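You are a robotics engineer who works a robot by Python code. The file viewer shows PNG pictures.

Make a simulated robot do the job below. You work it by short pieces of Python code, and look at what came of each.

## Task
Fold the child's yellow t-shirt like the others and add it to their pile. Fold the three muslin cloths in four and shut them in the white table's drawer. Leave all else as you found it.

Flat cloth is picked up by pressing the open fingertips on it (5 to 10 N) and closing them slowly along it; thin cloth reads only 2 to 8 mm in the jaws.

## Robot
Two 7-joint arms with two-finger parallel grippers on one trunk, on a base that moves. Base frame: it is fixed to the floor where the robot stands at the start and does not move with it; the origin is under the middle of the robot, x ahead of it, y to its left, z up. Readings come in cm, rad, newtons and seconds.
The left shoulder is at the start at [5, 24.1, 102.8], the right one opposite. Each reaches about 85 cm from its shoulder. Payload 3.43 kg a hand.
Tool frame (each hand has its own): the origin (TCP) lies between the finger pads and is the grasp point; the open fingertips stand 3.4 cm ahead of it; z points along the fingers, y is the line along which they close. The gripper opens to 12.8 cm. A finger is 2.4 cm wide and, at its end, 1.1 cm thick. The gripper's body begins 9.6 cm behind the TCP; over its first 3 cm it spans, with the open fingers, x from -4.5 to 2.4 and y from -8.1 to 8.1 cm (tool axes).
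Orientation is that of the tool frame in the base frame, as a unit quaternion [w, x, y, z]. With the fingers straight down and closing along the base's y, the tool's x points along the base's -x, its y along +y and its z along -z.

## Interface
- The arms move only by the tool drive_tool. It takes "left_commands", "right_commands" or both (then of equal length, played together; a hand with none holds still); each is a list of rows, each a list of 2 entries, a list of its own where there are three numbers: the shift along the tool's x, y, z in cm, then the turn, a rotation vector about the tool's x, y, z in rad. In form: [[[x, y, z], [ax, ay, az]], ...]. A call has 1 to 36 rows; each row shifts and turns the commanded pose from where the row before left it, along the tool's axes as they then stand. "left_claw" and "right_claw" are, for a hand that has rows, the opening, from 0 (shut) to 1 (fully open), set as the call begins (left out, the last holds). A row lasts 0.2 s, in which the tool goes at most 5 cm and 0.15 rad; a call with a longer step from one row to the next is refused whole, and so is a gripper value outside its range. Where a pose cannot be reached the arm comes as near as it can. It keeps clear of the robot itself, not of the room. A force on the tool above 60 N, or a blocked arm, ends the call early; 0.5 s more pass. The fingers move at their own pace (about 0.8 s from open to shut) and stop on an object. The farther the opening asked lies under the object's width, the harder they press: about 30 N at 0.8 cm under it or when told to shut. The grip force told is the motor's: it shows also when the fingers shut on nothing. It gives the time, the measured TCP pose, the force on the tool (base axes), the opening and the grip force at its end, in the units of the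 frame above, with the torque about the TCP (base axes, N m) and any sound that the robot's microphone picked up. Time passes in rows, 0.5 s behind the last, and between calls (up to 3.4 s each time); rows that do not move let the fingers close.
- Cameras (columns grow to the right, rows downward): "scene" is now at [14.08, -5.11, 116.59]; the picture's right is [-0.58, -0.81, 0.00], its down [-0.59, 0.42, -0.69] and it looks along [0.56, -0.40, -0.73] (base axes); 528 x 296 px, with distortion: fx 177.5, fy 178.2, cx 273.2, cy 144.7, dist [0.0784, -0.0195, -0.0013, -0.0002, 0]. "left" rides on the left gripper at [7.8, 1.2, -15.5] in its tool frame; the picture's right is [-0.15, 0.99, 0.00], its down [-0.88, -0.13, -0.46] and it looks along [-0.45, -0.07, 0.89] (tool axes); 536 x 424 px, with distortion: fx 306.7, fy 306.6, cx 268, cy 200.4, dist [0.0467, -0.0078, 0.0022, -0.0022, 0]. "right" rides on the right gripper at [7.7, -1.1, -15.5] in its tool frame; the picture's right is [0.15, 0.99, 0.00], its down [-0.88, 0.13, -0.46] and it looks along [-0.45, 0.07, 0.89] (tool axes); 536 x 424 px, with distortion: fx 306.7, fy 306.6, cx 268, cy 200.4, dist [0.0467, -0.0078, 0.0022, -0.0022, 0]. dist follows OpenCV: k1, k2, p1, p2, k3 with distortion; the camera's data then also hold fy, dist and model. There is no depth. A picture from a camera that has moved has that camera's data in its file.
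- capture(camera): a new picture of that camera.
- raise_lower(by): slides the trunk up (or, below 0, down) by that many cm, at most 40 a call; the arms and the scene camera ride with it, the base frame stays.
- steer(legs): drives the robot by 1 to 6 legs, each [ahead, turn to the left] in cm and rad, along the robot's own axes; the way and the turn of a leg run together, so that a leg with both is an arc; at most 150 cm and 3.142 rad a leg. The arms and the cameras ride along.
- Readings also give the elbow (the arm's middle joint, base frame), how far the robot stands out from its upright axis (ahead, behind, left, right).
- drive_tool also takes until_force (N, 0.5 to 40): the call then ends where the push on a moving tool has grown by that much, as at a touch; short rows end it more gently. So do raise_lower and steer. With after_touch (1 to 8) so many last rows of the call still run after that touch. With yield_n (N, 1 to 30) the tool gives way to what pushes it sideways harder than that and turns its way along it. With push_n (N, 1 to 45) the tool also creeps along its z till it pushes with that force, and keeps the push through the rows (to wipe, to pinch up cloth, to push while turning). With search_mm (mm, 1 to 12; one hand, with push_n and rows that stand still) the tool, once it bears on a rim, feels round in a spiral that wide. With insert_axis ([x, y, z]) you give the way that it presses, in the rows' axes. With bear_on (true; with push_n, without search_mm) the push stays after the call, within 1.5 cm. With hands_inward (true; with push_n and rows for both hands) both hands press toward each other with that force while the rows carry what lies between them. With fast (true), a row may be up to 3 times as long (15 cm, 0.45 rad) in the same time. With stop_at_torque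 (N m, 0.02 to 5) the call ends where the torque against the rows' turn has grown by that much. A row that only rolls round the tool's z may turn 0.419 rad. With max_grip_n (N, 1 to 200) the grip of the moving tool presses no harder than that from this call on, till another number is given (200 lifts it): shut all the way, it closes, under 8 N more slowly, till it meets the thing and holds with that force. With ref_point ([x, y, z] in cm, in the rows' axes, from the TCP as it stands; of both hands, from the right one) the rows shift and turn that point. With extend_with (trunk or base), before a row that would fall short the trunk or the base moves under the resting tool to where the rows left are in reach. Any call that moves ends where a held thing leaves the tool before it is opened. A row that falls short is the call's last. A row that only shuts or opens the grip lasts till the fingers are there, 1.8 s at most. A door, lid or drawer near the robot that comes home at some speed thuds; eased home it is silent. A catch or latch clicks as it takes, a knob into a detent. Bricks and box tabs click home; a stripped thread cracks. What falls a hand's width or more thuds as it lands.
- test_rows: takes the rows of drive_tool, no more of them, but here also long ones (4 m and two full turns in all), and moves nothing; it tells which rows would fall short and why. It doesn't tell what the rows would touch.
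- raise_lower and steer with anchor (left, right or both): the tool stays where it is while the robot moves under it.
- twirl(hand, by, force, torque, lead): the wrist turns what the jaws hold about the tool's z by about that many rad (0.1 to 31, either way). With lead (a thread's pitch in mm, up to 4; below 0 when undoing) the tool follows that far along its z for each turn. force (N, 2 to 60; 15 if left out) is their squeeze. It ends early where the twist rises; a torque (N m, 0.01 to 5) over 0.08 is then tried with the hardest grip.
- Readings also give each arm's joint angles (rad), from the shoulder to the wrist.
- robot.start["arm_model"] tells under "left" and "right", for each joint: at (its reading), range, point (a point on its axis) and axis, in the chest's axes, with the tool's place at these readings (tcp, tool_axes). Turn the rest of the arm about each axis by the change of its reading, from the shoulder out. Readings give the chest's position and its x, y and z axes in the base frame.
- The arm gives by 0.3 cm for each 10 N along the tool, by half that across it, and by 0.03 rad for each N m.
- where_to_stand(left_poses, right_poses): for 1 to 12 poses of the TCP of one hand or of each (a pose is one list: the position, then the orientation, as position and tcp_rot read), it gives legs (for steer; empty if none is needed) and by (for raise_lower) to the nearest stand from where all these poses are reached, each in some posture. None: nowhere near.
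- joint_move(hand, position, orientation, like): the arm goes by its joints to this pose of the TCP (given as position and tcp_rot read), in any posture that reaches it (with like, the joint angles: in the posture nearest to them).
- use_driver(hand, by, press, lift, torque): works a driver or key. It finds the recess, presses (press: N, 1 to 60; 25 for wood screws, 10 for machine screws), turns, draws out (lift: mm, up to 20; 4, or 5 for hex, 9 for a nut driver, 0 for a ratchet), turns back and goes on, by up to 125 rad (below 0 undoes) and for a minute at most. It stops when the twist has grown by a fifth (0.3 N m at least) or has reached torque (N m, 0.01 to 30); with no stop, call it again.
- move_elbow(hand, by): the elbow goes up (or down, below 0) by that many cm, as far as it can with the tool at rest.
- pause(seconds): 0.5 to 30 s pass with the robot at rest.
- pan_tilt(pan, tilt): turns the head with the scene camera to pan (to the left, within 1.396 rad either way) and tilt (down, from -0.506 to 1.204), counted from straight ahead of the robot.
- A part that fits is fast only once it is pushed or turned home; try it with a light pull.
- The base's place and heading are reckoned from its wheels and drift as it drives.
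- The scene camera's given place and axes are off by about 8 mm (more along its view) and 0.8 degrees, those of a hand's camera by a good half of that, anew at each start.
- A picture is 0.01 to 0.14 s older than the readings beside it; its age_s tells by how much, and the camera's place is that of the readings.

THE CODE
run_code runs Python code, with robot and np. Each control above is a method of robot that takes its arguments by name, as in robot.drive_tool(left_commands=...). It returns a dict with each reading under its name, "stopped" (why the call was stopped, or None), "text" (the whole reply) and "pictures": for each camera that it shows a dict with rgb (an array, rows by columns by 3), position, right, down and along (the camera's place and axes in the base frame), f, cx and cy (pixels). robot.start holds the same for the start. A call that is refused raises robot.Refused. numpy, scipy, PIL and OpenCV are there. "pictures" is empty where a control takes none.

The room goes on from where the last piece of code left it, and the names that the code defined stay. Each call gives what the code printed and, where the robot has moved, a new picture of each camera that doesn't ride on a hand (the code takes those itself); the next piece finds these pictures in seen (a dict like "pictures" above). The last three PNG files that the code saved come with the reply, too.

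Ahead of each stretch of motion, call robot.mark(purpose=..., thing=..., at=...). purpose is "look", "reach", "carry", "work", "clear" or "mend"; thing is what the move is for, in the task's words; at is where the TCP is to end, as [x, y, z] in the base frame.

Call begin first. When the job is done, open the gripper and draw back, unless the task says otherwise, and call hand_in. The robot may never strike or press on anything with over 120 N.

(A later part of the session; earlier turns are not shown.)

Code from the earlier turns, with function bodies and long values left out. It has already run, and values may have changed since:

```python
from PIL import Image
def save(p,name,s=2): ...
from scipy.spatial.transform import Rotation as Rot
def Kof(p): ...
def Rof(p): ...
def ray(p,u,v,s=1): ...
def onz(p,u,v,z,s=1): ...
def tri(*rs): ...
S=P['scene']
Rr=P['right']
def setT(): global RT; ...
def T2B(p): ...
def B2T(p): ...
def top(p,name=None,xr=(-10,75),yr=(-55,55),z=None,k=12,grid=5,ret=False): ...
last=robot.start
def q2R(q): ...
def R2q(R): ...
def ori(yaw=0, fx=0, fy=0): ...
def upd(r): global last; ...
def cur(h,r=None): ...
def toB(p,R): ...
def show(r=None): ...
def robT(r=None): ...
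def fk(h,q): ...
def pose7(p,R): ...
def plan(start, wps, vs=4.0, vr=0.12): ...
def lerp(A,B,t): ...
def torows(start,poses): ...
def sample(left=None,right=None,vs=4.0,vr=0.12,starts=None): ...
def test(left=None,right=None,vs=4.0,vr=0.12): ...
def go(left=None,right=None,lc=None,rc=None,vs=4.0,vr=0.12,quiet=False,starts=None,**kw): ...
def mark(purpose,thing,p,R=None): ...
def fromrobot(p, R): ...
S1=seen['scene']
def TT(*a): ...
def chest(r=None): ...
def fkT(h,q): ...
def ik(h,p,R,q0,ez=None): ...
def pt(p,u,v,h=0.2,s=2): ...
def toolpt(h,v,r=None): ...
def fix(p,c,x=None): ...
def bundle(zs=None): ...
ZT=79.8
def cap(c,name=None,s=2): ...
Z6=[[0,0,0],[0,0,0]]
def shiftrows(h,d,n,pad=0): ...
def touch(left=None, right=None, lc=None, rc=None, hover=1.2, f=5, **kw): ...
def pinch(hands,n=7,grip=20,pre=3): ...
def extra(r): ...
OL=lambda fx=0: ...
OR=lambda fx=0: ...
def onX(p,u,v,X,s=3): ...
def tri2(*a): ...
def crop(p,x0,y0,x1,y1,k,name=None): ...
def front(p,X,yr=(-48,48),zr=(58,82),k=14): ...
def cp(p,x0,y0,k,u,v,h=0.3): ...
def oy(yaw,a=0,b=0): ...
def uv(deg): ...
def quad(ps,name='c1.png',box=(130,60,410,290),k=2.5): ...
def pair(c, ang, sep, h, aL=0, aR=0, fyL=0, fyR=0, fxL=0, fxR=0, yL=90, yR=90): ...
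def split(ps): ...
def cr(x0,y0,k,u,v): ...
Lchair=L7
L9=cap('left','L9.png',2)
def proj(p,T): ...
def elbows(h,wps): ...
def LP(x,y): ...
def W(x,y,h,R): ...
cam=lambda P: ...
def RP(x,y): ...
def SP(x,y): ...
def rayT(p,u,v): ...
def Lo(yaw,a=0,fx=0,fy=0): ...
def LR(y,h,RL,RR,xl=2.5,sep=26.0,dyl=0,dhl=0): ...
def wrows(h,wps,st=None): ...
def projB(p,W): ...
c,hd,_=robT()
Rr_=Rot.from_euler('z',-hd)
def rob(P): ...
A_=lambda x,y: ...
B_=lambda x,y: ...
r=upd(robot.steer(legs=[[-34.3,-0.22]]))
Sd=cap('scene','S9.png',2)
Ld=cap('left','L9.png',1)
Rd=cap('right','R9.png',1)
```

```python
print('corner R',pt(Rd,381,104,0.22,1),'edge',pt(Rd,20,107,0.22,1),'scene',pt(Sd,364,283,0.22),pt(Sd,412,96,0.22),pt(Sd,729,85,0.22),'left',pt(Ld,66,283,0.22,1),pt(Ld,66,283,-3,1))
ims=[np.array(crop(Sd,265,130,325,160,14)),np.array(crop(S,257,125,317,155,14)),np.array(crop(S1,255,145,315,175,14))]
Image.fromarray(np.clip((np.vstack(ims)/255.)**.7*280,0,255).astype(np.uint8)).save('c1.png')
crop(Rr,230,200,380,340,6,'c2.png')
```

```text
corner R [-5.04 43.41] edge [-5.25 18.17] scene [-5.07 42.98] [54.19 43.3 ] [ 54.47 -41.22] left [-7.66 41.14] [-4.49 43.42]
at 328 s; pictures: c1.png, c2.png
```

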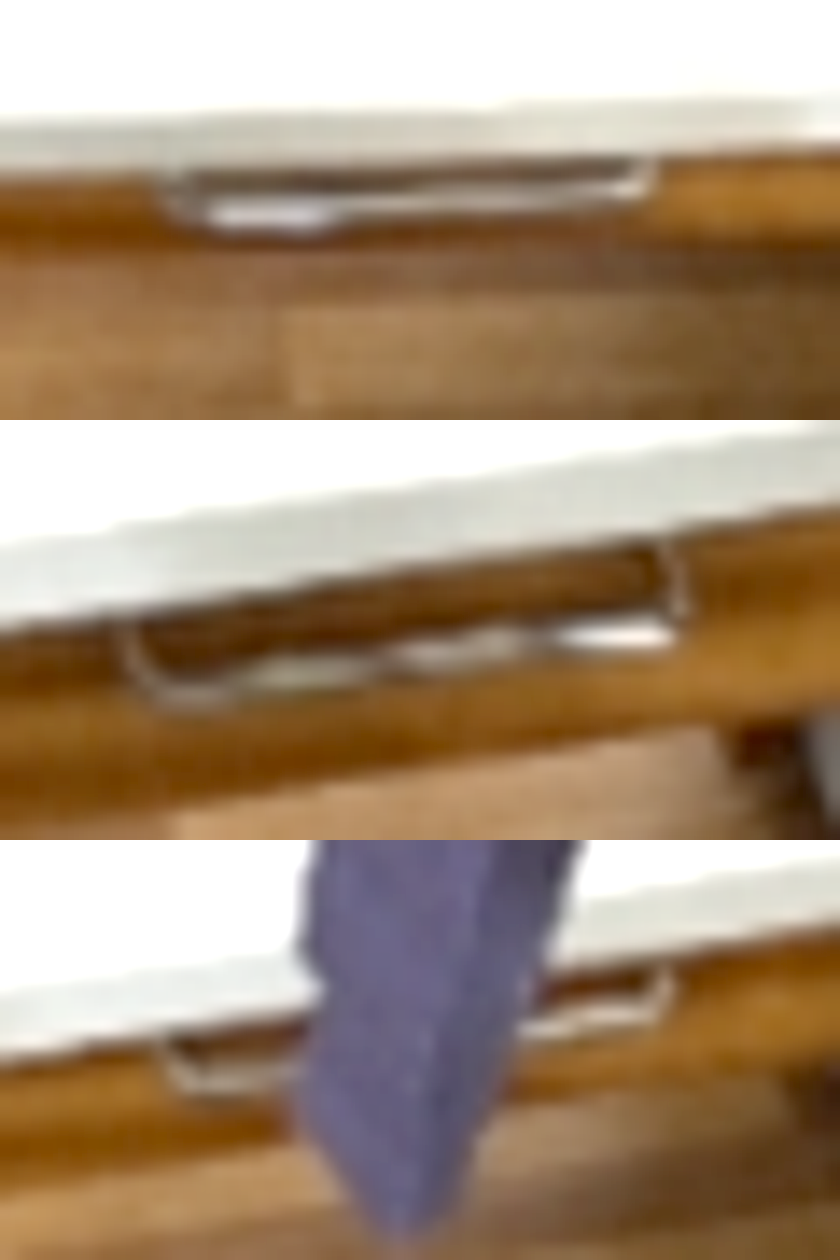

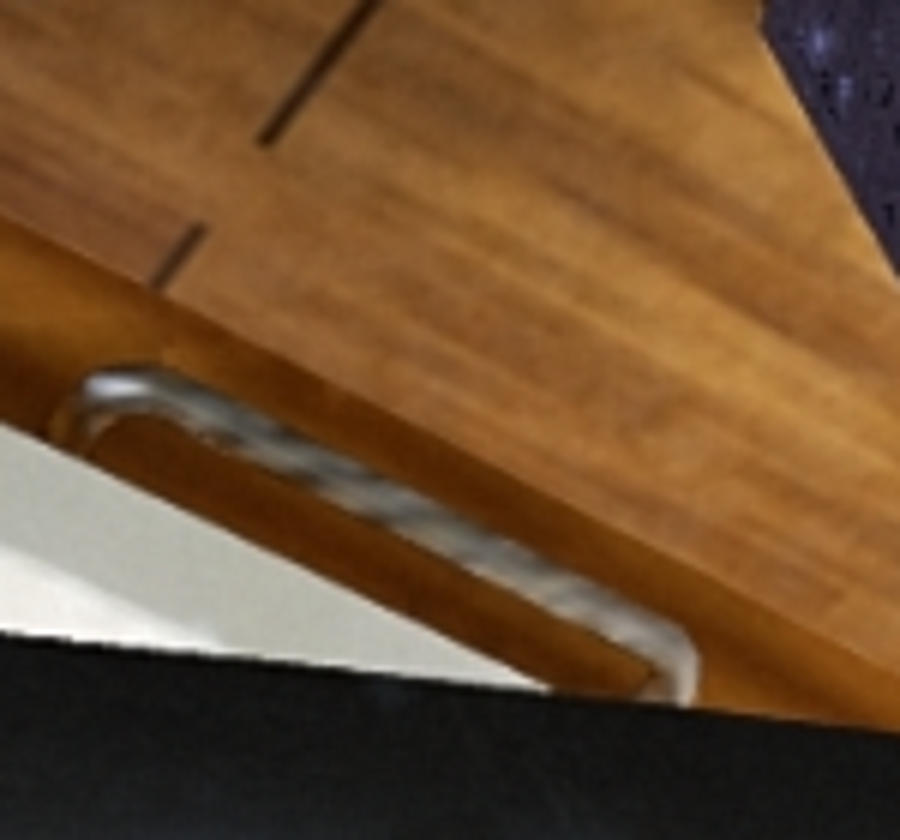

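```python
def Rh(az,p):
    az,p=np.radians([az,p]); z=np.array([np.cos(az)*np.cos(p),np.sin(az),-np.cos(az)*np.sin(p)]); y=np.array([np.sin(p),0,np.cos(p)])
    return Rot.from_matrix(np.c_[np.cross(y,z),y,z])
RH=Rh(16,18); zH=RH.apply([0,0,1]); bar=np.array([-3.2,1.5,-8.8])
rw=[W(-11,16,7,Lo(325,0,30,22)),W(-13,3,0,Rh(20,45)),(bar-7*zH,RH)]
t=test(None,rw); elbows('right',rw)
t2=test(None,rw+[(bar+1.5*zH,RH),(bar+1.5*zH+[-12,0,0],Rh(24,20)),(bar+1.5*zH+[-25,0,0],Rh(38,25))])
```

```text
16 rows: right hand would fall short: row 9, 10, 11, 12, 13, 14, 15, 16 (row 9: joint 5 at its end (1 is at the shoulder); short by 0.8 cm and 0.052 rad; another posture of the arm reaches the last pose; with extend_with the robot looks for a place from which the rows are in reach)
[-5.  27.8  6.2] err 0.0 elbow [-23.  -10.2  34.6] wrist [-13.8  18.   29.8] q [ 1.34 -0.03 -1.67  1.31 -2.05  0.98 -1.56]
[-9.6 18.8  6.8] err 0.0 elbow [-25.5 -20.8  30.8] wrist [-21.7   8.9  28.8] q [ 1.19  0.31 -1.6   1.85 -2.44  1.13 -1.01]
[-11.6  12.1   4.9] err 0.0 elbow [-31.  -27.5  26.9] wrist [-26.1   2.1  25.3] q [ 0.98  0.56 -1.55  2.07 -2.73  1.12 -0.69]
[-12.5   6.5   1.9] err 0.9 elbow [-46.4 -27.5  16. ] wrist [-28.1  -4.2  21.2] q [ 0.23  0.56 -0.83  2.12 -2.86  1.07 -0.98]
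[-12.1   2.1  -1.8] err 0.0 elbow [-62.3  -8.2  12.5] wrist [-32.3  -6.7  13.8] q [-0.37 -0.09 -0.15  2.04 -2.86  0.8  -1.84]
[-9.6 -0.4 -6.7] err 0.0 elbow [-61.1 -15.9  12.2] wrist [-34.3  -7.9   1.3] q [-0.32  0.16 -0.32  1.62 -2.8  -0.   -1.77]
[-9.6 -0.4 -6.7] err 0.0 elbow [-61.1 -15.9  12.2] wrist [-34.3  -7.9   1.3] q [-0.32  0.16 -0.32  1.62 -2.8  -0.   -1.77]
shoulder [-53.1 -11.8  41.9]
24 rows: right hand would fall short: row 9, 10, 11, 12, 13, 14, 15, 16, 17, 24 (row 9: joint 5 at its end (1 is at the shoulder); short by 1.3 cm and 0.07 rad; the last pose is in reach with the trunk moved by -20.0 cm; with extend_with the robot looks for a place from which the rows are in reach)
at 328 s; pictures: scene
```

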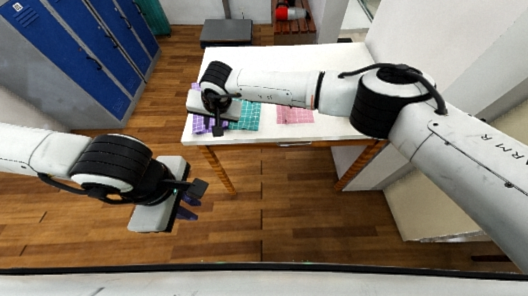

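```python
def Rh(az,p):  # camera on the outer (-Y) side
    az,p=np.radians([az,p]); z=np.array([np.cos(az)*np.cos(p),np.sin(az),-np.cos(az)*np.sin(p)]); y=-np.array([np.sin(p),0,np.cos(p)])
    return Rot.from_matrix(np.c_[np.cross(y,z),y,z])
RH=Rh(12,20); zH=RH.apply([0,0,1])
q0=np.array(last['right_joint angles'])
HP=np.array([[0,0,0],[0,8,-13],[0,-8,-13],[-4.5,8,-13],[-4.5,-8,-13],[10,0,-19],[0,0,-27]])
def simj(h,qa,qb,n=12):
    for s in np.linspace(0,1,n+1):
        t_,R_,pts=fkT(h,qa+(qb-qa)*s); P=t_+R_.apply(HP)
        d=np.sqrt(np.maximum(-5.1-P[:,0],0)**2+np.maximum(np.maximum(P[:,2]-1.5,-3-P[:,2]),0)**2)
        print(round(s,2),'tip',np.round(t_,1),'z',np.round(R_.apply([0,0,1]),2),'table gap',round(d.min(),1),'elbow',np.round(pts[3]),'left gap',round(np.min(np.linalg.norm(P[:,None]-(cur('left')[0]+cur('left')[1].apply(HP))[None],axis=2)),1))
pre=bar-10*zH
for seed in [(0.3,0.5,-0.7,1.7,0.3,-0.6,1.0),(0.7,0.7,-1.2,1.7,0.0,-0.8,1.0)]:
    q,e=ik('right',pre,RH,np.array(seed)); print(np.round(q,2),e); simj('right',q0,q)
```

```text
[ 0.15  0.68 -1.26  1.76 -1.1  -0.83  0.32] 4.4052952452591064e-05
0.0 tip [-3.6 30.9  6.1] z [ 0.28  0.35 -0.89] table gap 4.6 elbow [-23.  -6.  35.] left gap 7.2
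0.08 tip [-6.6 33.1  4.2] z [ 0.19  0.52 -0.83] table gap 3.1 elbow [-24.  -8.  32.] left gap 5.5
0.17 tip [-9.  34.8  3.6] z [ 0.13  0.67 -0.73] table gap 4.4 elbow [-25. -10.  29.] left gap 5.1
0.25 tip [-10.5  35.6   3.7] z [ 0.12  0.78 -0.61] table gap 5.8 elbow [-26. -12.  26.] left gap 6.1
0.33 tip [-11.2  35.4   4.1] z [ 0.16  0.86 -0.48] table gap 6.6 elbow [-28. -14.  24.] left gap 8.4
0.42 tip [-11.1  34.1   4.5] z [ 0.23  0.9  -0.36] table gap 5.1 elbow [-30. -16.  22.] left gap 11.7
0.5 tip [-10.4  31.8   4.6] z [ 0.34  0.9  -0.26] table gap 3.5 elbow [-33. -19.  20.] left gap 12.0
0.58 tip [-9.5 28.3  4.1] z [ 0.47  0.86 -0.2 ] table gap 4.8 elbow [-35. -21.  18.] left gap 12.2
0.67 tip [-8.7 23.9  3. ] z [ 0.6   0.78 -0.17] table gap 3.9 elbow [-38. -23.  17.] left gap 13.9
0.75 tip [-8.4 18.6  1.3] z [ 0.72  0.67 -0.17] table gap 3.3 elbow [-41. -25.  16.] left gap 16.9
0.83 tip [-8.8 12.6 -0.8] z [ 0.82  0.54 -0.21] table gap 3.7 elbow [-44. -26.  16.] left gap 21.0
0.92 tip [-10.1   6.1  -3.1] z [ 0.89  0.38 -0.26] table gap 5.0 elbow [-47. -28.  16.] left gap 24.3
1.0 tip [-12.4  -0.6  -5.5] z [ 0.92  0.21 -0.33] table gap 7.7 elbow [-50. -30.  17.] left gap 28.4
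[ 0.49  0.7  -1.71  1.76 -0.98 -1.07  0.49] 2.887890146670056e-05
0.0 tip [-3.6 30.9  6.1] z [ 0.28  0.35 -0.89] table gap 4.6 elbow [-23.  -6.  35.] left gap 7.2
0.08 tip [-5.9 32.6  4.3] z [ 0.21  0.51 -0.84] table gap 2.9 elbow [-24.  -8.  33.] left gap 5.9
0.17 tip [-7.8 33.9  3.5] z [ 0.16  0.64 -0.75] table gap 3.4 elbow [-24. -10.  31.] left gap 5.6
0.25 tip [-9.3 34.4  3.3] z [ 0.15  0.76 -0.64] table gap 4.6 elbow [-25. -12.  29.] left gap 6.6
0.33 tip [-10.1  34.2   3.4] z [ 0.17  0.84 -0.52] table gap 5.4 elbow [-26. -15.  27.] left gap 8.8
0.42 tip [-10.3  33.    3.7] z [ 0.24  0.88 -0.4 ] table gap 5.3 elbow [-28. -17.  25.] left gap 12.1
0.5 tip [-10.   30.9   3.8] z [ 0.33  0.89 -0.31] table gap 2.9 elbow [-29. -19.  23.] left gap 12.8
0.58 tip [-9.4 27.8  3.4] z [ 0.45  0.86 -0.23] table gap 4.4 elbow [-31. -21.  22.] left gap 13.0
0.67 tip [-8.8 23.7  2.5] z [ 0.58  0.79 -0.19] table gap 3.8 elbow [-33. -23.  21.] left gap 14.3
0.75 tip [-8.5 18.6  1. ] z [ 0.7   0.69 -0.19] table gap 3.4 elbow [-35. -25.  20.] left gap 17.1
0.83 tip [-8.8 12.8 -0.9] z [ 0.8   0.55 -0.22] table gap 3.7 elbow [-38. -27.  20.] left gap 21.0
0.92 tip [-10.1   6.3  -3.2] z [ 0.88  0.39 -0.27] table gap 5.0 elbow [-40. -29.  20.] left gap 24.3
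1.0 tip [-12.4  -0.6  -5.5] z [ 0.92  0.21 -0.33] table gap 7.7 elbow [-42. -31.  20.] left gap 28.4
at 328 s; pictures: none, as the robot has not moved
```

```python
qb=np.array([0.3,0.69,-1.45,1.76,-1.05,-0.93,0.39])
Rs=[fkT('right',q0+(qb-q0)*s)[1] for s in (0.25,0.5,0.75)]
pre=bar-9*zH
rw=[W(-9.5,26,7,Rs[0]),W(-13.5,18,5.5,Rs[1]),W(-14.5,8,0,Rs[2]),(pre,RH)]
t=test(None,rw)
t2=test(None,rw+[(bar+1.5*zH,RH),(bar+1.5*zH+[-12,0,0],Rh(22,24)),(bar+1.5*zH+[-25,0,0],Rh(38,30))])
t2=test(None,rw+[(bar+1.5*zH,RH),(bar+1.5*zH+[-25,0,0],RH)])
```

```text
36 rows: every row is in reach
44 rows: every row is in reach
45 rows: right hand would fall short: row 32, 34, 35 (row 32: the arm would meet the robot's body; short by 5.0 cm and 0.0 rad; no clear posture reaches the last pose from here; it does with the base -10.0 cm ahead and 0.0 to the left and the trunk moved by -15.0; it does with the tool turned by [0.192, 0.314, 0.367] rad about the base axes; with extend_with the robot looks for a place from which the rows are in reach)
at 328 s; pictures: scene
```

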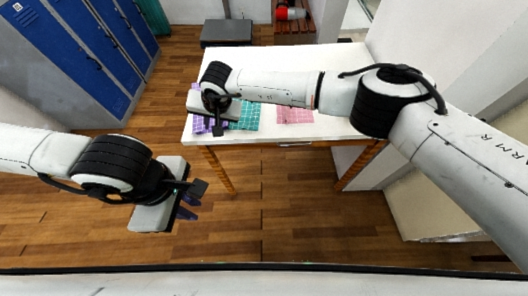

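```python
def gap(h,wps):
    st,out=sample(**{h:wps}); g=[]
    for p_,R_ in out[h]:
        P=p_+R_.apply(HP); g.append(np.sqrt(np.maximum(-5.1-P[:,0],0)**2+np.maximum(np.maximum(P[:,2]-1.5,-3-P[:,2]),0)**2).min())
    return np.round(g,1)
g=gap('right',rw); print(g)
t=test(None,rw,vr=0.145)
if g.min()>3.5 and 'every row' in t['text']:
    mark('reach',"white table's drawer",bar,RH)
    r=go(None,rw,rc=4.5,vr=0.145)
    Rd=cap('right','R9.png',2); Sd2=cap('scene')
```

```text
[4.7 4.8 4.9 5.1 5.4 5.7 6.1 6.5 7.  7.2 7.4 7.6 7.8 8.  7.7 6.6 6.1 6.3 7.  8.1 8.3 9.  9.  9.  9.1 9.2 9.3 9.3 8.9 8.5 8.2 7.8 7.5 7.2 7.1 7. ]
30 rows: every row is in reach
t 334.9 stopped: None
  left tip [-30.69  31.23   6.01] z [-0.  0. -1.] x [-0.04 -1.   -0.  ] w 2.2 g 0.0 F [ 2.09 -1.47  0.6 ] elb [-30.17  59.46 122.8 ] q [ 1.68  0.94 -2.11  2.51 -1.91  1.26  0.04]
  right tip [-11.49  -0.34  -5.84] z [ 0.92  0.21 -0.33] x [ 0.2  -0.98 -0.07] w 4.5 g 0.0 F [-1.93 -0.1   0.3 ] elb [-63.71 -13.66  92.6 ] q [-0.41  0.1  -0.3   1.73 -0.53 -0.1  -0.98]
   ["right joints allow a turn about the tool's z of: [0.0, -3.316]"]
at 335 s; pictures: scene, R9.png
```

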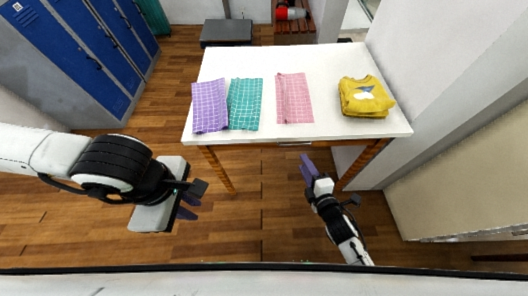

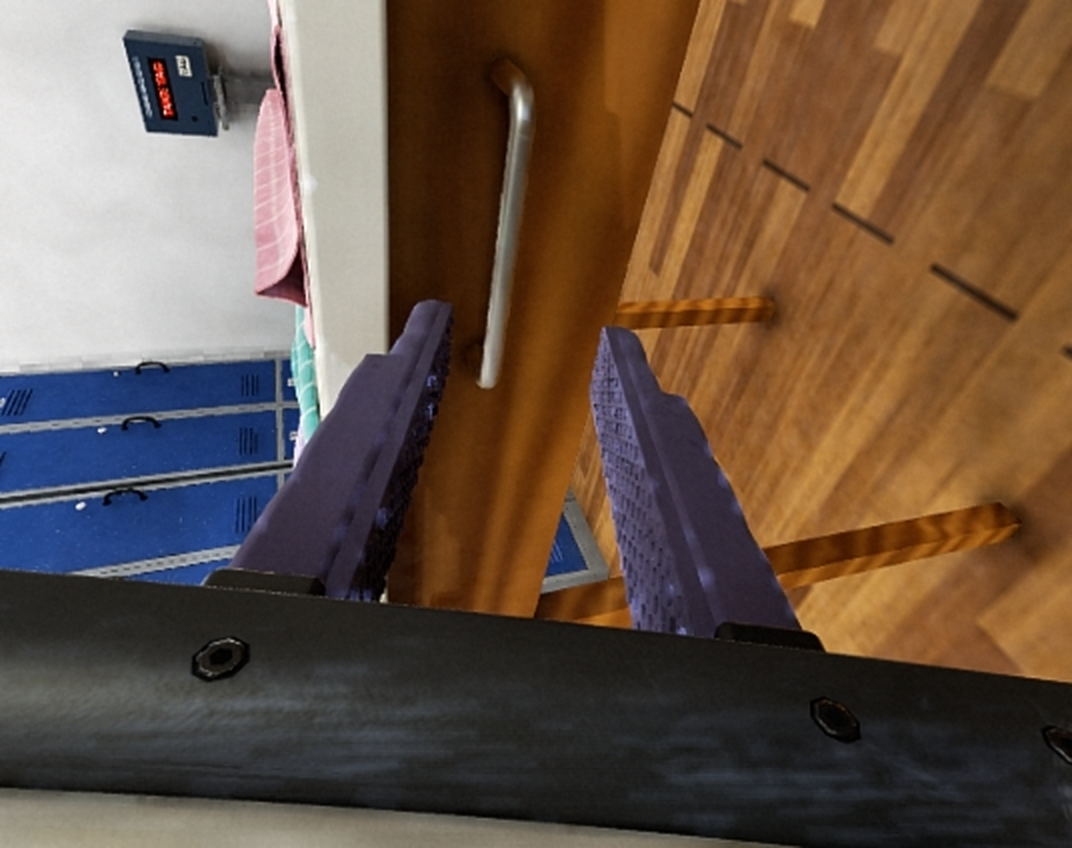

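```python
def rayT2(p,u,v,s=1):
    o,d=ray(p,u,v,s); a=B2T(o); b=B2T(o+d*10); return a-[0,0,ZT],(b-a)/10
def xz(*rs):
    A=[];b=[]
    for o,d in rs:
        n=np.array([d[2],-d[0]]); n/=np.linalg.norm(n); A.append(n); b.append(n@o[[0,2]])
    return np.linalg.lstsq(np.array(A),np.array(b),rcond=None)[0]
rb=rayT2(Rd,511,200,2)
print('bar',xz(rb,rayT2(Sd,265+420/14,130+200/14)),xz(rb,rayT2(Rr,230+400/6,200+508/6)),xz(rb,rayT2(S,257+420/14,125+238/14)))
def atX(r_,X): o,d=r_; return o+d*(X-o[0])/d[0]
for X in (-3.5,-3,-2.5): print(X,[np.round(atX(rayT2(Rd,u,v,2),X),1) for u,v in [(522,95),(511,200),(487,385)]])
def atH(r_,h): o,d=r_; return o+d*(h-o[2])/d[2]
hb=xz(rb,rayT2(Rr,230+400/6,200+508/6))[1]
print('posts',atH(rayT2(Rd,501,72,2),hb),atH(rayT2(Rd,472,355,2),hb))
print('table lower edge',atX(rayT2(Rd,388,200,2),-5.05),'front bottom',xz(rayT2(Rd,660,150,2),rayT2(Rr,230+450/6,200+440/6)))
```

```text
bar [-3.15 -7.71] [-2.27 -8.03] [-2.9 -7.8]
-3.5 [array([-3.5, -5.7, -7.5]), array([-3.5, -1.8, -7.6]), array([-3.5,  7.7, -7.5])]
-3 [array([-3. , -5.6, -7.7]), array([-3. , -1.6, -7.8]), array([-3. ,  8.1, -7.7])]
-2.5 [array([-2.5, -5.4, -7.9]), array([-2.5, -1.4, -7.9]), array([-2.5,  8.5, -7.9])]
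posts [ 0.86 -5.4  -8.03] [ 1.02  9.13 -8.03]
table lower edge [-5.05 -2.38 -2.56] front bottom [  1.26 -16.71]
at 335 s; pictures: none, as the robot has not moved
```

```python
bar=np.array([-2.9,1.3,-7.8]); RH=Rh(13,15); zH=RH.apply([0,0,1])
rw=[(bar-3*zH,RH),(bar+1.6*zH,RH)]
t=test(None,rw+[(bar+[-12,0,0]+1.6*Rh(22,20).apply([0,0,1]),Rh(22,20)),(bar+[-25.5,0,0]+1.6*Rh(40,28).apply([0,0,1]),Rh(40,28))])
mark('reach',"white table's drawer",bar+1.6*zH,RH)
r=go(None,rw[:1],rc=3.2,vs=2.5,quiet=True)
r=go(None,rw[1:],vs=0.6,until_force=8)
Rd=cap('right'); crop(Rd,150,20,400,260,4,'c1.png')
```

```text
9 rows: every row is in reach
   ["right joints allow a turn about the tool's z of: [2.618, -4.363]"]
t 339.3 stopped: None
  left tip [-30.7   31.23   6.01] z [-0.  0. -1.] x [-0.04 -1.   -0.  ] w 2.2 g 0.0 F [ 1.91 -1.55  0.1 ] elb [-30.17  59.46 122.7 ] q [ 1.68  0.94 -2.11  2.51 -1.91  1.26  0.04]
  right tip [-1.35  1.64 -8.14] z [ 0.94  0.22 -0.25] x [ 0.21 -0.98 -0.06] w 3.2 g 0.1 F [-2.37  0.14 -0.3 ] elb [-50.83 -17.18  91.2 ] q [ 0.03  0.21 -0.62  1.29 -1.75 -0.29  0.53]
   ["right joints allow a turn about the tool's z of: [2.443, -4.363]"]
at 339 s; pictures: scene, c1.png
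```

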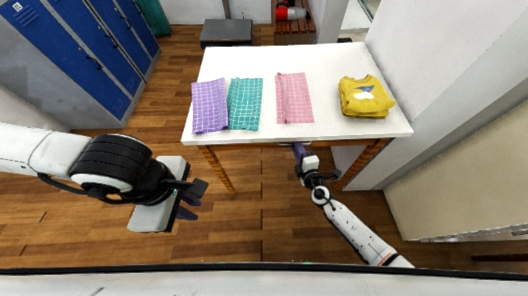

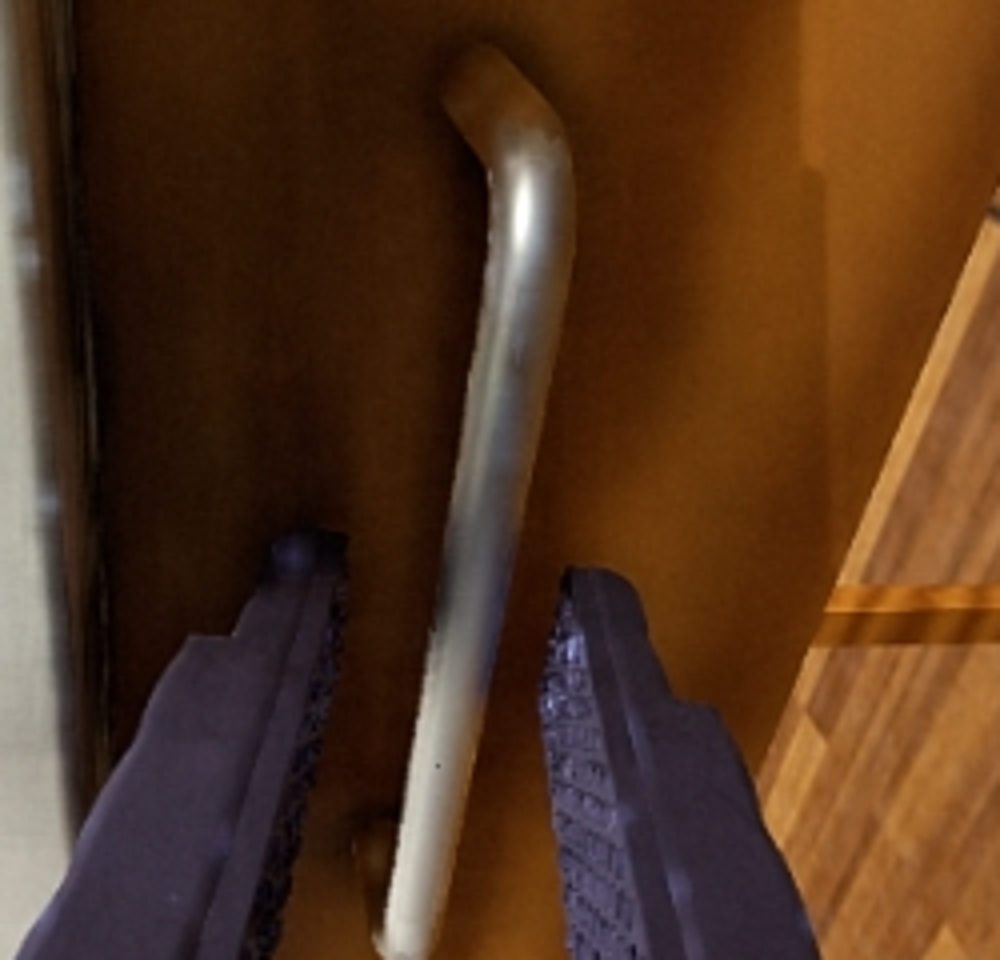

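```python
r2=rayT2(Rd,150+485/4,20+520/4); b2=xz(rb,r2); print('bar',b2, 'post',atH(rayT2(Rd,150+480/4,20+75/4),-7.9))
cpt=np.array([-2.9,1.3,-8.0])
mark('work',"white table's drawer",cpt+[-24,0,0],RH)
r=upd(robot.drive_tool(right_commands=shiftrows('right',[0,0,-0.2],1,3),right_claw=0,max_grip_n=40)); show()
def hp(d,az,p): R_=Rh(az,p); return (cpt+[-d,0,0]+1.6*R_.apply([0,0,1]),R_)
if last['right_width']>0.6:
    r=go(None,[hp(3,13,15)],vs=0.75)
    Rd=cap('right','R9.png',1)
```

```text
bar [  5.07 -10.63] post [ 0.35 -5.7  -7.9 ]
t 340.2 stopped: None
  left tip [-30.7   31.23   6.01] z [-0.  0. -1.] x [-0.04 -1.   -0.  ] w 2.2 g 0.0 F [ 1.68 -1.55  0.2 ] elb [-30.17  59.46 122.7 ] q [ 1.68  0.94 -2.11  2.51 -1.91  1.26  0.04]
  right tip [-1.34  1.65 -8.32] z [ 0.94  0.22 -0.25] x [ 0.21 -0.98 -0.06] w 0.97 g 29.8 F [-1.76 -0.47  2.3 ] elb [-50.6  -17.19  91.2 ] q [ 0.04  0.21 -0.63  1.27 -1.76 -0.3   0.55]
t 341.6 stopped: None
  left tip [-30.61  31.23   5.98] z [-0.  0. -1.] x [-0.04 -1.   -0.  ] w 2.2 g 0.1 F [ 0.42 -1.67  1.2 ] elb [-30.21  59.55 122.7 ] q [ 1.68  0.94 -2.11  2.51 -1.91  1.26  0.04]
  right tip [-3.66  1.65 -8.32] z [ 0.94  0.22 -0.25] x [ 0.21 -0.98 -0.06] w 0.98 g 30.2 F [15.02  0.73  0.1 ] elb [-52.77 -17.73  91.2 ] q [-0.03  0.23 -0.63  1.35 -1.75 -0.31  0.51]
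   ["right joints allow a turn about the tool's z of: [2.443, -4.363]"]
at 342 s; pictures: scene, R9.png
```

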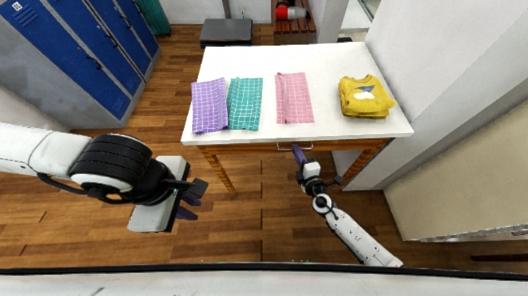

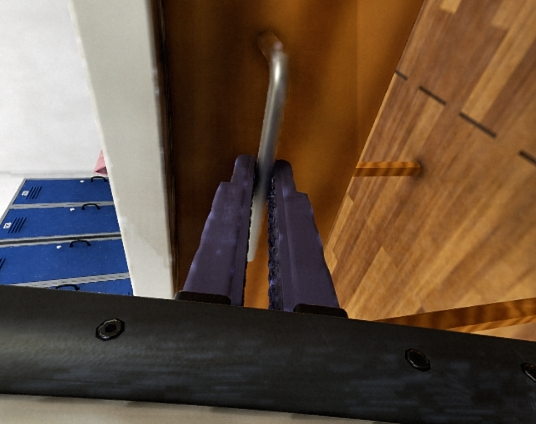

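```python
rw=[hp(12,21,19),hp(25.5,38,27)]
t=test(None,rw)
if 'every row' in t['text']:
    r=go(None,rw,vs=1.8)
    Sd=cap('scene','S9.png',2); Ld=cap('left','L9.png',1); Rd=cap('right','R9.png',1)
```

```text
6 rows: every row is in reach
t 344.6 stopped: None
  left tip [-30.64  31.23   5.98] z [-0.  0. -1.] x [-0.04 -1.   -0.  ] w 2.2 g 0.1 F [-0.11 -1.7   1.6 ] elb [-30.17  59.46 122.8 ] q [ 1.68  0.94 -2.11  2.51 -1.91  1.26  0.04]
  right tip [-26.85   1.93  -8.2 ] z [ 0.72  0.6  -0.35] x [ 0.54 -0.8  -0.26] w 0.98 g 29.7 F [14.46 -3.14  5.7 ] elb [-58.26 -33.8  100.4 ] q [-0.24  0.85 -1.03  1.78 -2.01 -0.42  1.11]
   ["right joints allow a turn about the tool's z of: [1.92, -2.618]"]
at 345 s; pictures: scene, S9.png, L9.png, R9.png
```

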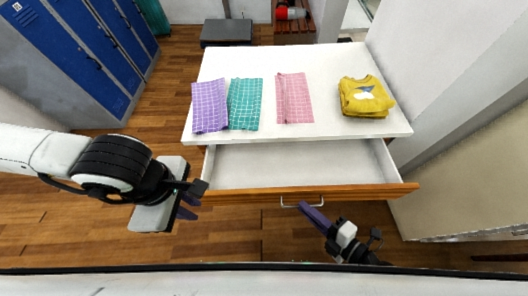

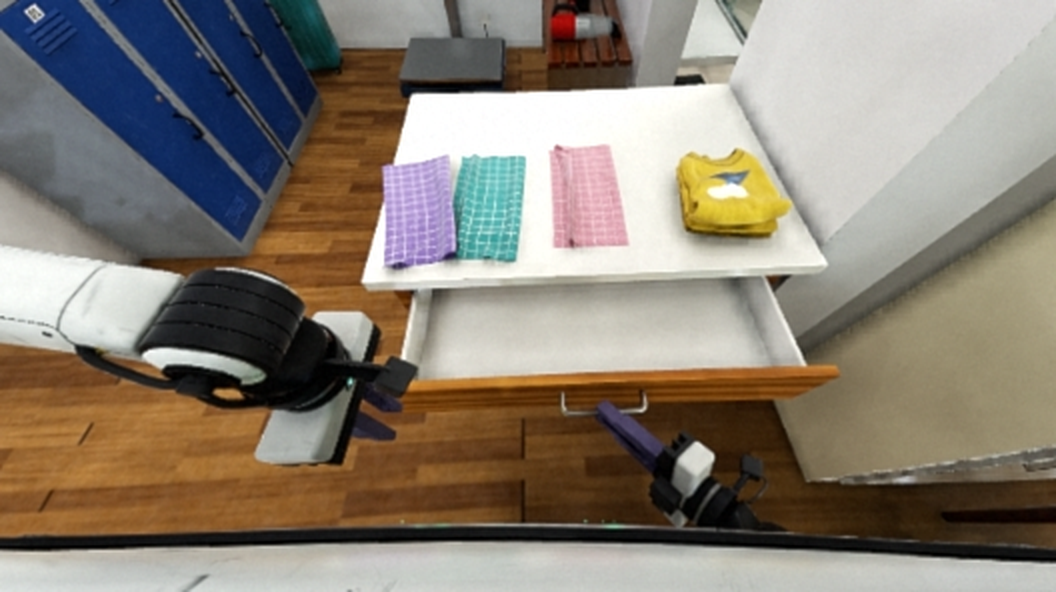

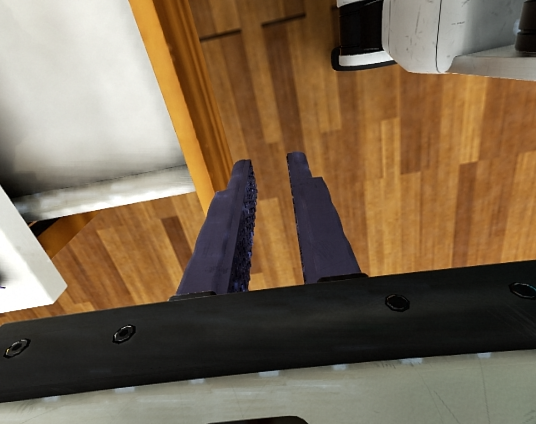

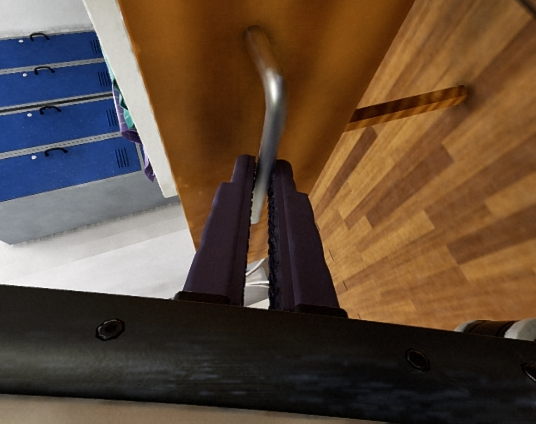

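```python
crop(Sd,185,130,430,220,6,'c1.png')
print('front top (scene) outer/inner',[np.round(pt(Sd,u,v,-3),1) for u,v in [(838,375),(836,366),(600,380),(600,372),(420,386),(420,379)]])
print('front top (left cam) inner/outer',[np.round(pt(Ld,u,v,-3,1),1) for u,v in [(130,0),(150,0),(196,190),(214,190)]])
print('bar',[np.round(pt(Sd,u,v,-7.9),1) for u,v in [(565,413),(644,410)]])
for h in (-5,-6,-7): print('side top',h,np.round(pt(Sd,765,277,h),1),np.round(pt(Sd,806,364,h),1),np.round(pt(Sd,413,292,h),1),np.round(pt(Ld,100,205,h,1),1))
for h in (-13,-14,-15,-16): print('floor edge',h,np.round(pt(Sd,735,280,h),1),np.round(pt(Sd,771,365,h),1),np.round(pt(Sd,432,292,h),1),np.round(pt(Sd,420,377,h),1))
```

```text
front top (scene) outer/inner [array([-24.1, -35.3]), array([-22.7, -35.7]), array([-23.8,   2.3]), array([-22.4,   2.1]), array([-23.3,  31.4]), array([-22.2,  31.6])]
front top (left cam) inner/outer [array([-22.4,  19.1]), array([-23.8,  19.4]), array([-22.4,  35.1]), array([-24.1,  35.4])]
bar [array([-27.5,   8.1]), array([-27.5,  -5.2])]
side top -5 [ -3.7 -32.8] [-21.5 -32.8] [-4.  36.2] [-11.1  35.6]
side top -6 [ -3.1 -33.5] [-21.1 -33.5] [-3.4 36.6] [-10.4  35.9]
side top -7 [ -2.4 -34.3] [-20.8 -34.3] [-2.7 37.1] [-9.7 36.3]
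floor edge -13 [  1.  -32.1] [-18.7 -32.3] [ 1.  35.4] [-18.2  35.1]
floor edge -14 [  1.7 -32.7] [-18.3 -33. ] [ 1.7 35.8] [-17.9  35.5]
floor edge -15 [  2.3 -33.4] [-18.  -33.6] [ 2.3 36.1] [-17.5  35.8]
floor edge -16 [  3. -34.] [-17.6 -34.3] [ 2.9 36.5] [-17.2  36.2]
at 345 s; pictures: c1.png
```

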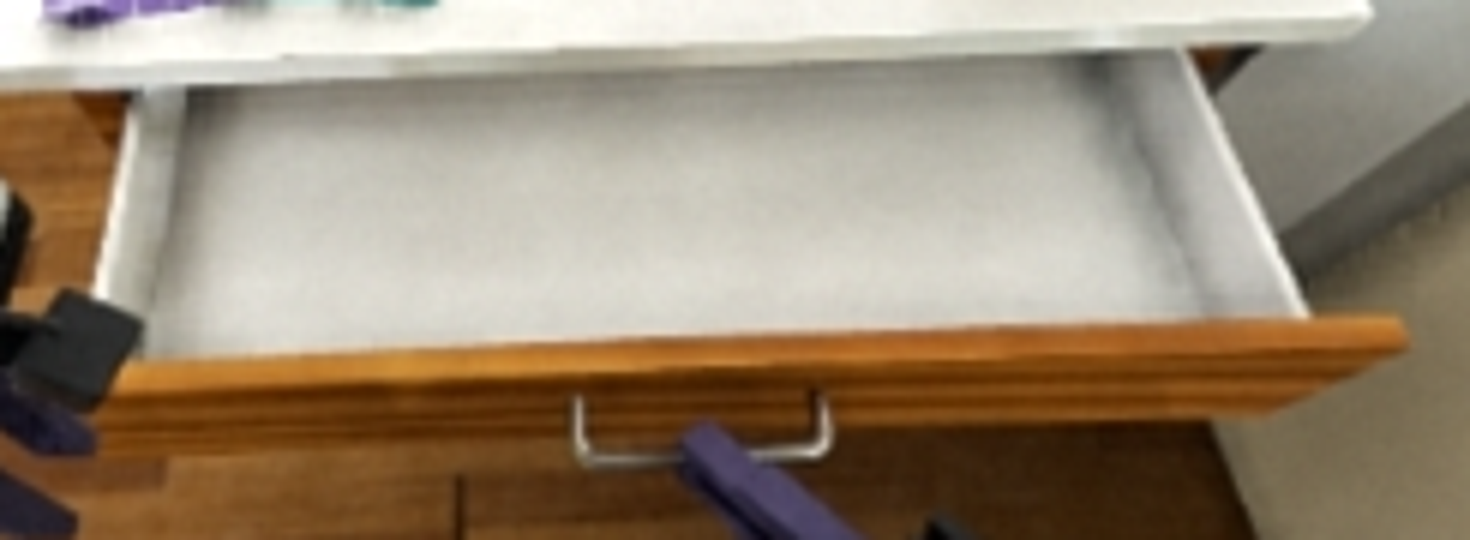

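```python
rw=[hp(29,43,30)]
t=test(None,rw)
if 'every row' in t['text']:
    r=go(None,rw,vs=1.2)
def pair2(c,ang,sep,h,L=18,fx=0):
    # c: centre, ang: direction of the strip's length (closing direction)
    d=uv(ang+90)*sep/2; Rz=Rot.from_euler('z',ang,degrees=True)
    f=lambda s:Rz*Rot.from_rotvec(np.radians([0,-fx,0]))*ori(90,0,s*L)
    return (np.r_[np.array(c)+d,h],f(-1)),(np.r_[np.array(c)-d,h],f(1))
def before(P,Pf):
    c,hd,_=robT(); Rz=Rot.from_euler('z',hd-Pf[2]); return (Rz.apply(P[0]-np.r_[Pf[:2],0])+np.r_[c,0],Rz*P[1])
Pf=np.array([-43.9,18.3,0.19])
HL,HR=[before(P,Pf) for P in pair2((12.6,36),10.3,8.0,8)]
print(HL[0],HR[0])
pR,RR=cur('right'); zR=RR.apply([0,0,1])
rw=[(pR-4.5*zR,RR),W(-31,-3,2,Rh(36,45)),W(-15,6,9,ori(90,14,22)),HR]
lw=[(cur('left')[0],cur('left')[1]),W(-28,30,7,Lo(88,0,0,-2)),W(-14,25,9,Lo(88,0,0,-12)),HL]
t=test(lw,rw); elbows('right',rw)
```

```text
2 rows: every row is in reach
t 345.8 stopped: None
  left tip [-30.65  31.2    5.98] z [-0.  0. -1.] x [-0.04 -1.   -0.  ] w 2.2 g 0.0 F [-0.07 -1.79  1.5 ] elb [-30.17  59.46 122.7 ] q [ 1.67  0.94 -2.11  2.51 -1.91  1.26  0.04]
  right tip [-30.6    1.98  -8.12] z [ 0.64  0.68 -0.35] x [ 0.59 -0.73 -0.33] w 0.99 g 29.7 F [17.32 -9.97 14.3 ] elb [-56.69 -35.83 102.4 ] q [-0.16  0.95 -1.19  1.8  -2.12 -0.47  1.3 ]
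   ["right joints allow a turn about the tool's z of: [0.175, -1.222]"]
[ 1.72 20.89  8.  ] [ 1.29 12.9   8.  ]
14 rows: every row is in reach
[-33.1  -0.7  -6.7] err 0.0 elbow [-57.2 -37.8  25.3] wrist [-50.5 -19.    2.8] q [-0.21  1.06 -1.21  1.85 -2.15 -0.55  1.33]
[-30.3  -2.6   2.3] err 0.0 elbow [-53.1 -42.1  34.9] wrist [-45.5 -18.2  18.2] q [ 0.15  1.4  -1.39  2.41 -0.81 -0.43  0.44]
[-21.6   2.3   6.1] err 0.0 elbow [-41.7 -38.5  30.8] wrist [-32.4 -10.1  27.5] q [ 0.83  1.06 -1.43  2.42  0.61 -0.92 -0.24]
[-12.4   7.1   8.8] err 0.0 elbow [-30.3 -29.9  30.9] wrist [-17.9  -2.7  33.4] q [ 1.11  0.64 -1.31  1.96  1.16 -1.26 -0.35]
[-2.1 11.4  8.2] err 0.0 elbow [-24.5 -19.   32.1] wrist [-3.9  2.8 33.7] q [ 1.22  0.25 -1.27  1.24  1.35 -1.36 -0.66]
[ 1.3 12.9  8. ] err 0.0 elbow [-23.2 -13.5  33.6] wrist [ 0.8  4.6 33.7] q [ 1.28  0.07 -1.26  0.87  1.39 -1.38 -0.83]
shoulder [-53.1 -11.9  41.9]
at 346 s; pictures: scene
```

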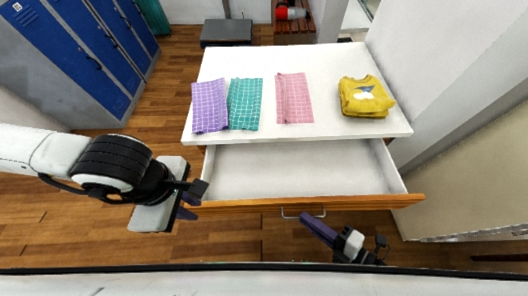

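```python
mark('clear',"white table's drawer",*rw[1])
r=upd(robot.drive_tool(right_commands=[Z6]*2,right_claw=3.7/12.8)); show()
pR,RR=cur('right'); rw[0]=(pR-4.5*RR.apply([0,0,1]),RR)
mark('reach','purple muslin cloth',np.array([14,32,0.6]))
r=go(lw,rw,lc=3.7,vs=4,vr=0.13)
Sd=cap('scene','S9.png',2); print('bar',[np.round(pt(Sd,u,v,-7.9),1) for u,v in [(565,434),(648,432)]],'wall',pt(Sd,808,481,-79.8))
```

```text
t 346.7 stopped: None
  left tip [-30.7   31.24   6.03] z [-0.  0. -1.] x [-0.04 -1.   -0.  ] w 2.2 g 0.1 F [ 0.72 -1.1   1.1 ] elb [-30.21  59.55 122.8 ] q [ 1.68  0.94 -2.11  2.51 -1.91  1.26  0.04]
  right tip [-32.09   2.63  -8.86] z [ 0.61  0.7  -0.37] x [ 0.6  -0.72 -0.36] w 3.73 g 1.7 F [-0.01 -0.22  2.1 ] elb [-56.56 -35.88 102.3 ] q [-0.15  0.95 -1.22  1.79 -2.14 -0.45  1.34]
t 350.8 stopped: None
  left tip [ 1.81 20.96  7.96] z [-0.02 -0.31 -0.95] x [-0.05 -0.95  0.31] w 3.7 g 0.0 F [-0.19 -0.31 -0.7 ] elb [-21.56  46.44 119.7 ] q [ 1.52  0.44 -1.76  1.09 -1.24  1.18 -1.01]
  right tip [ 1.29 13.11  7.84] z [ 0.01  0.31 -0.95] x [-0.05 -0.95 -0.31] w 3.69 g 0.0 F [ 0.88 -1.47  0.  ] elb [-23.69 -12.42 111.8 ] q [ 1.22  0.03 -1.1   0.85  1.24 -1.45 -0.86]
   ["left joints allow a turn about the tool's z of: [1.92, -4.363]", "right joints allow a turn about the tool's z of: [4.014, -2.094]"]
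bar [array([-30.8,   8.4]), array([-31. ,  -5.1])] wall [-33.42 -72.23]
at 351 s; pictures: scene, S9.png
```

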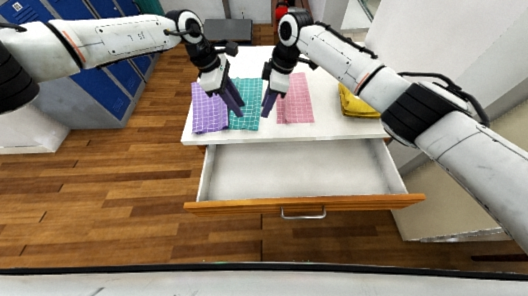

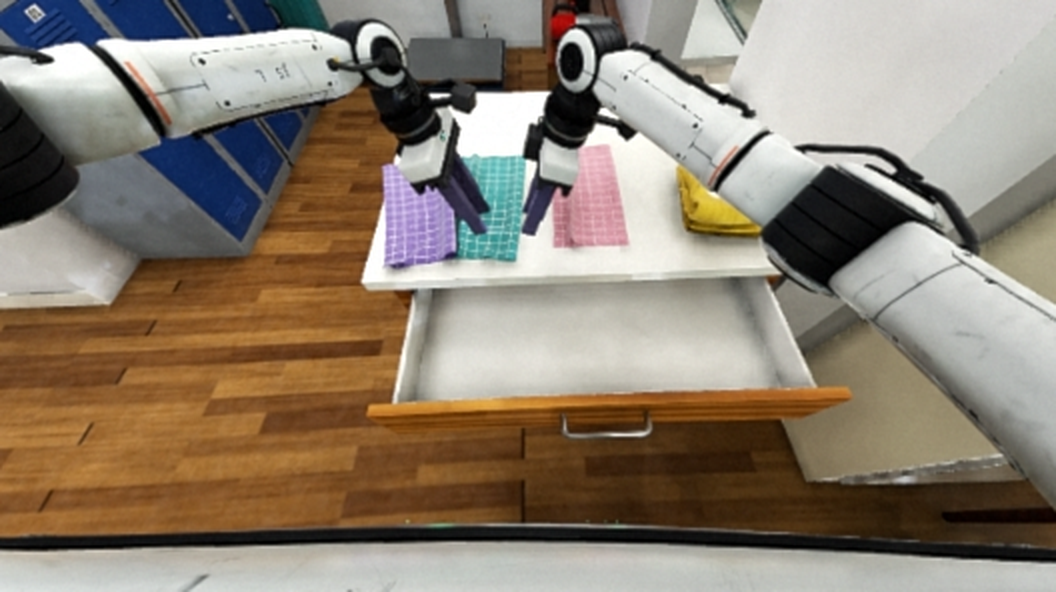

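```python
mark('reach','purple muslin cloth',np.array([13,36,8.]))
r=upd(robot.steer(legs=[[2,0.6],[12.6,-0.366]])); show(); print(robT(), r['stopped'])
Sd=cap('scene','S9.png',2); Ld=cap('left','L9.png',2); Rd=cap('right','R9.png',2)
```

```text
t 359.1 stopped: None
  left tip [12.22 38.55  8.  ] z [ 0.05 -0.31 -0.95] x [ 0.16 -0.94  0.31] w 3.7 g 0.1 F [ 2.28 -0.18 -1.2 ] elb [-16.11  58.44 119.7 ] q [ 1.52  0.44 -1.76  1.09 -1.24  1.18 -1.01]
  right tip [13.54 30.77  7.85] z [-0.06  0.3  -0.95] x [ 0.16 -0.94 -0.31] w 3.69 g 0.0 F [ 0.1  -0.94 -0.4 ] elb [ -5.13   0.43 111.7 ] q [ 1.22  0.04 -1.1   0.86  1.24 -1.45 -0.86]
(array([-43.05,  17.98]), 0.172, 121.66) None
at 359 s; pictures: scene, S9.png, L9.png, R9.png
```

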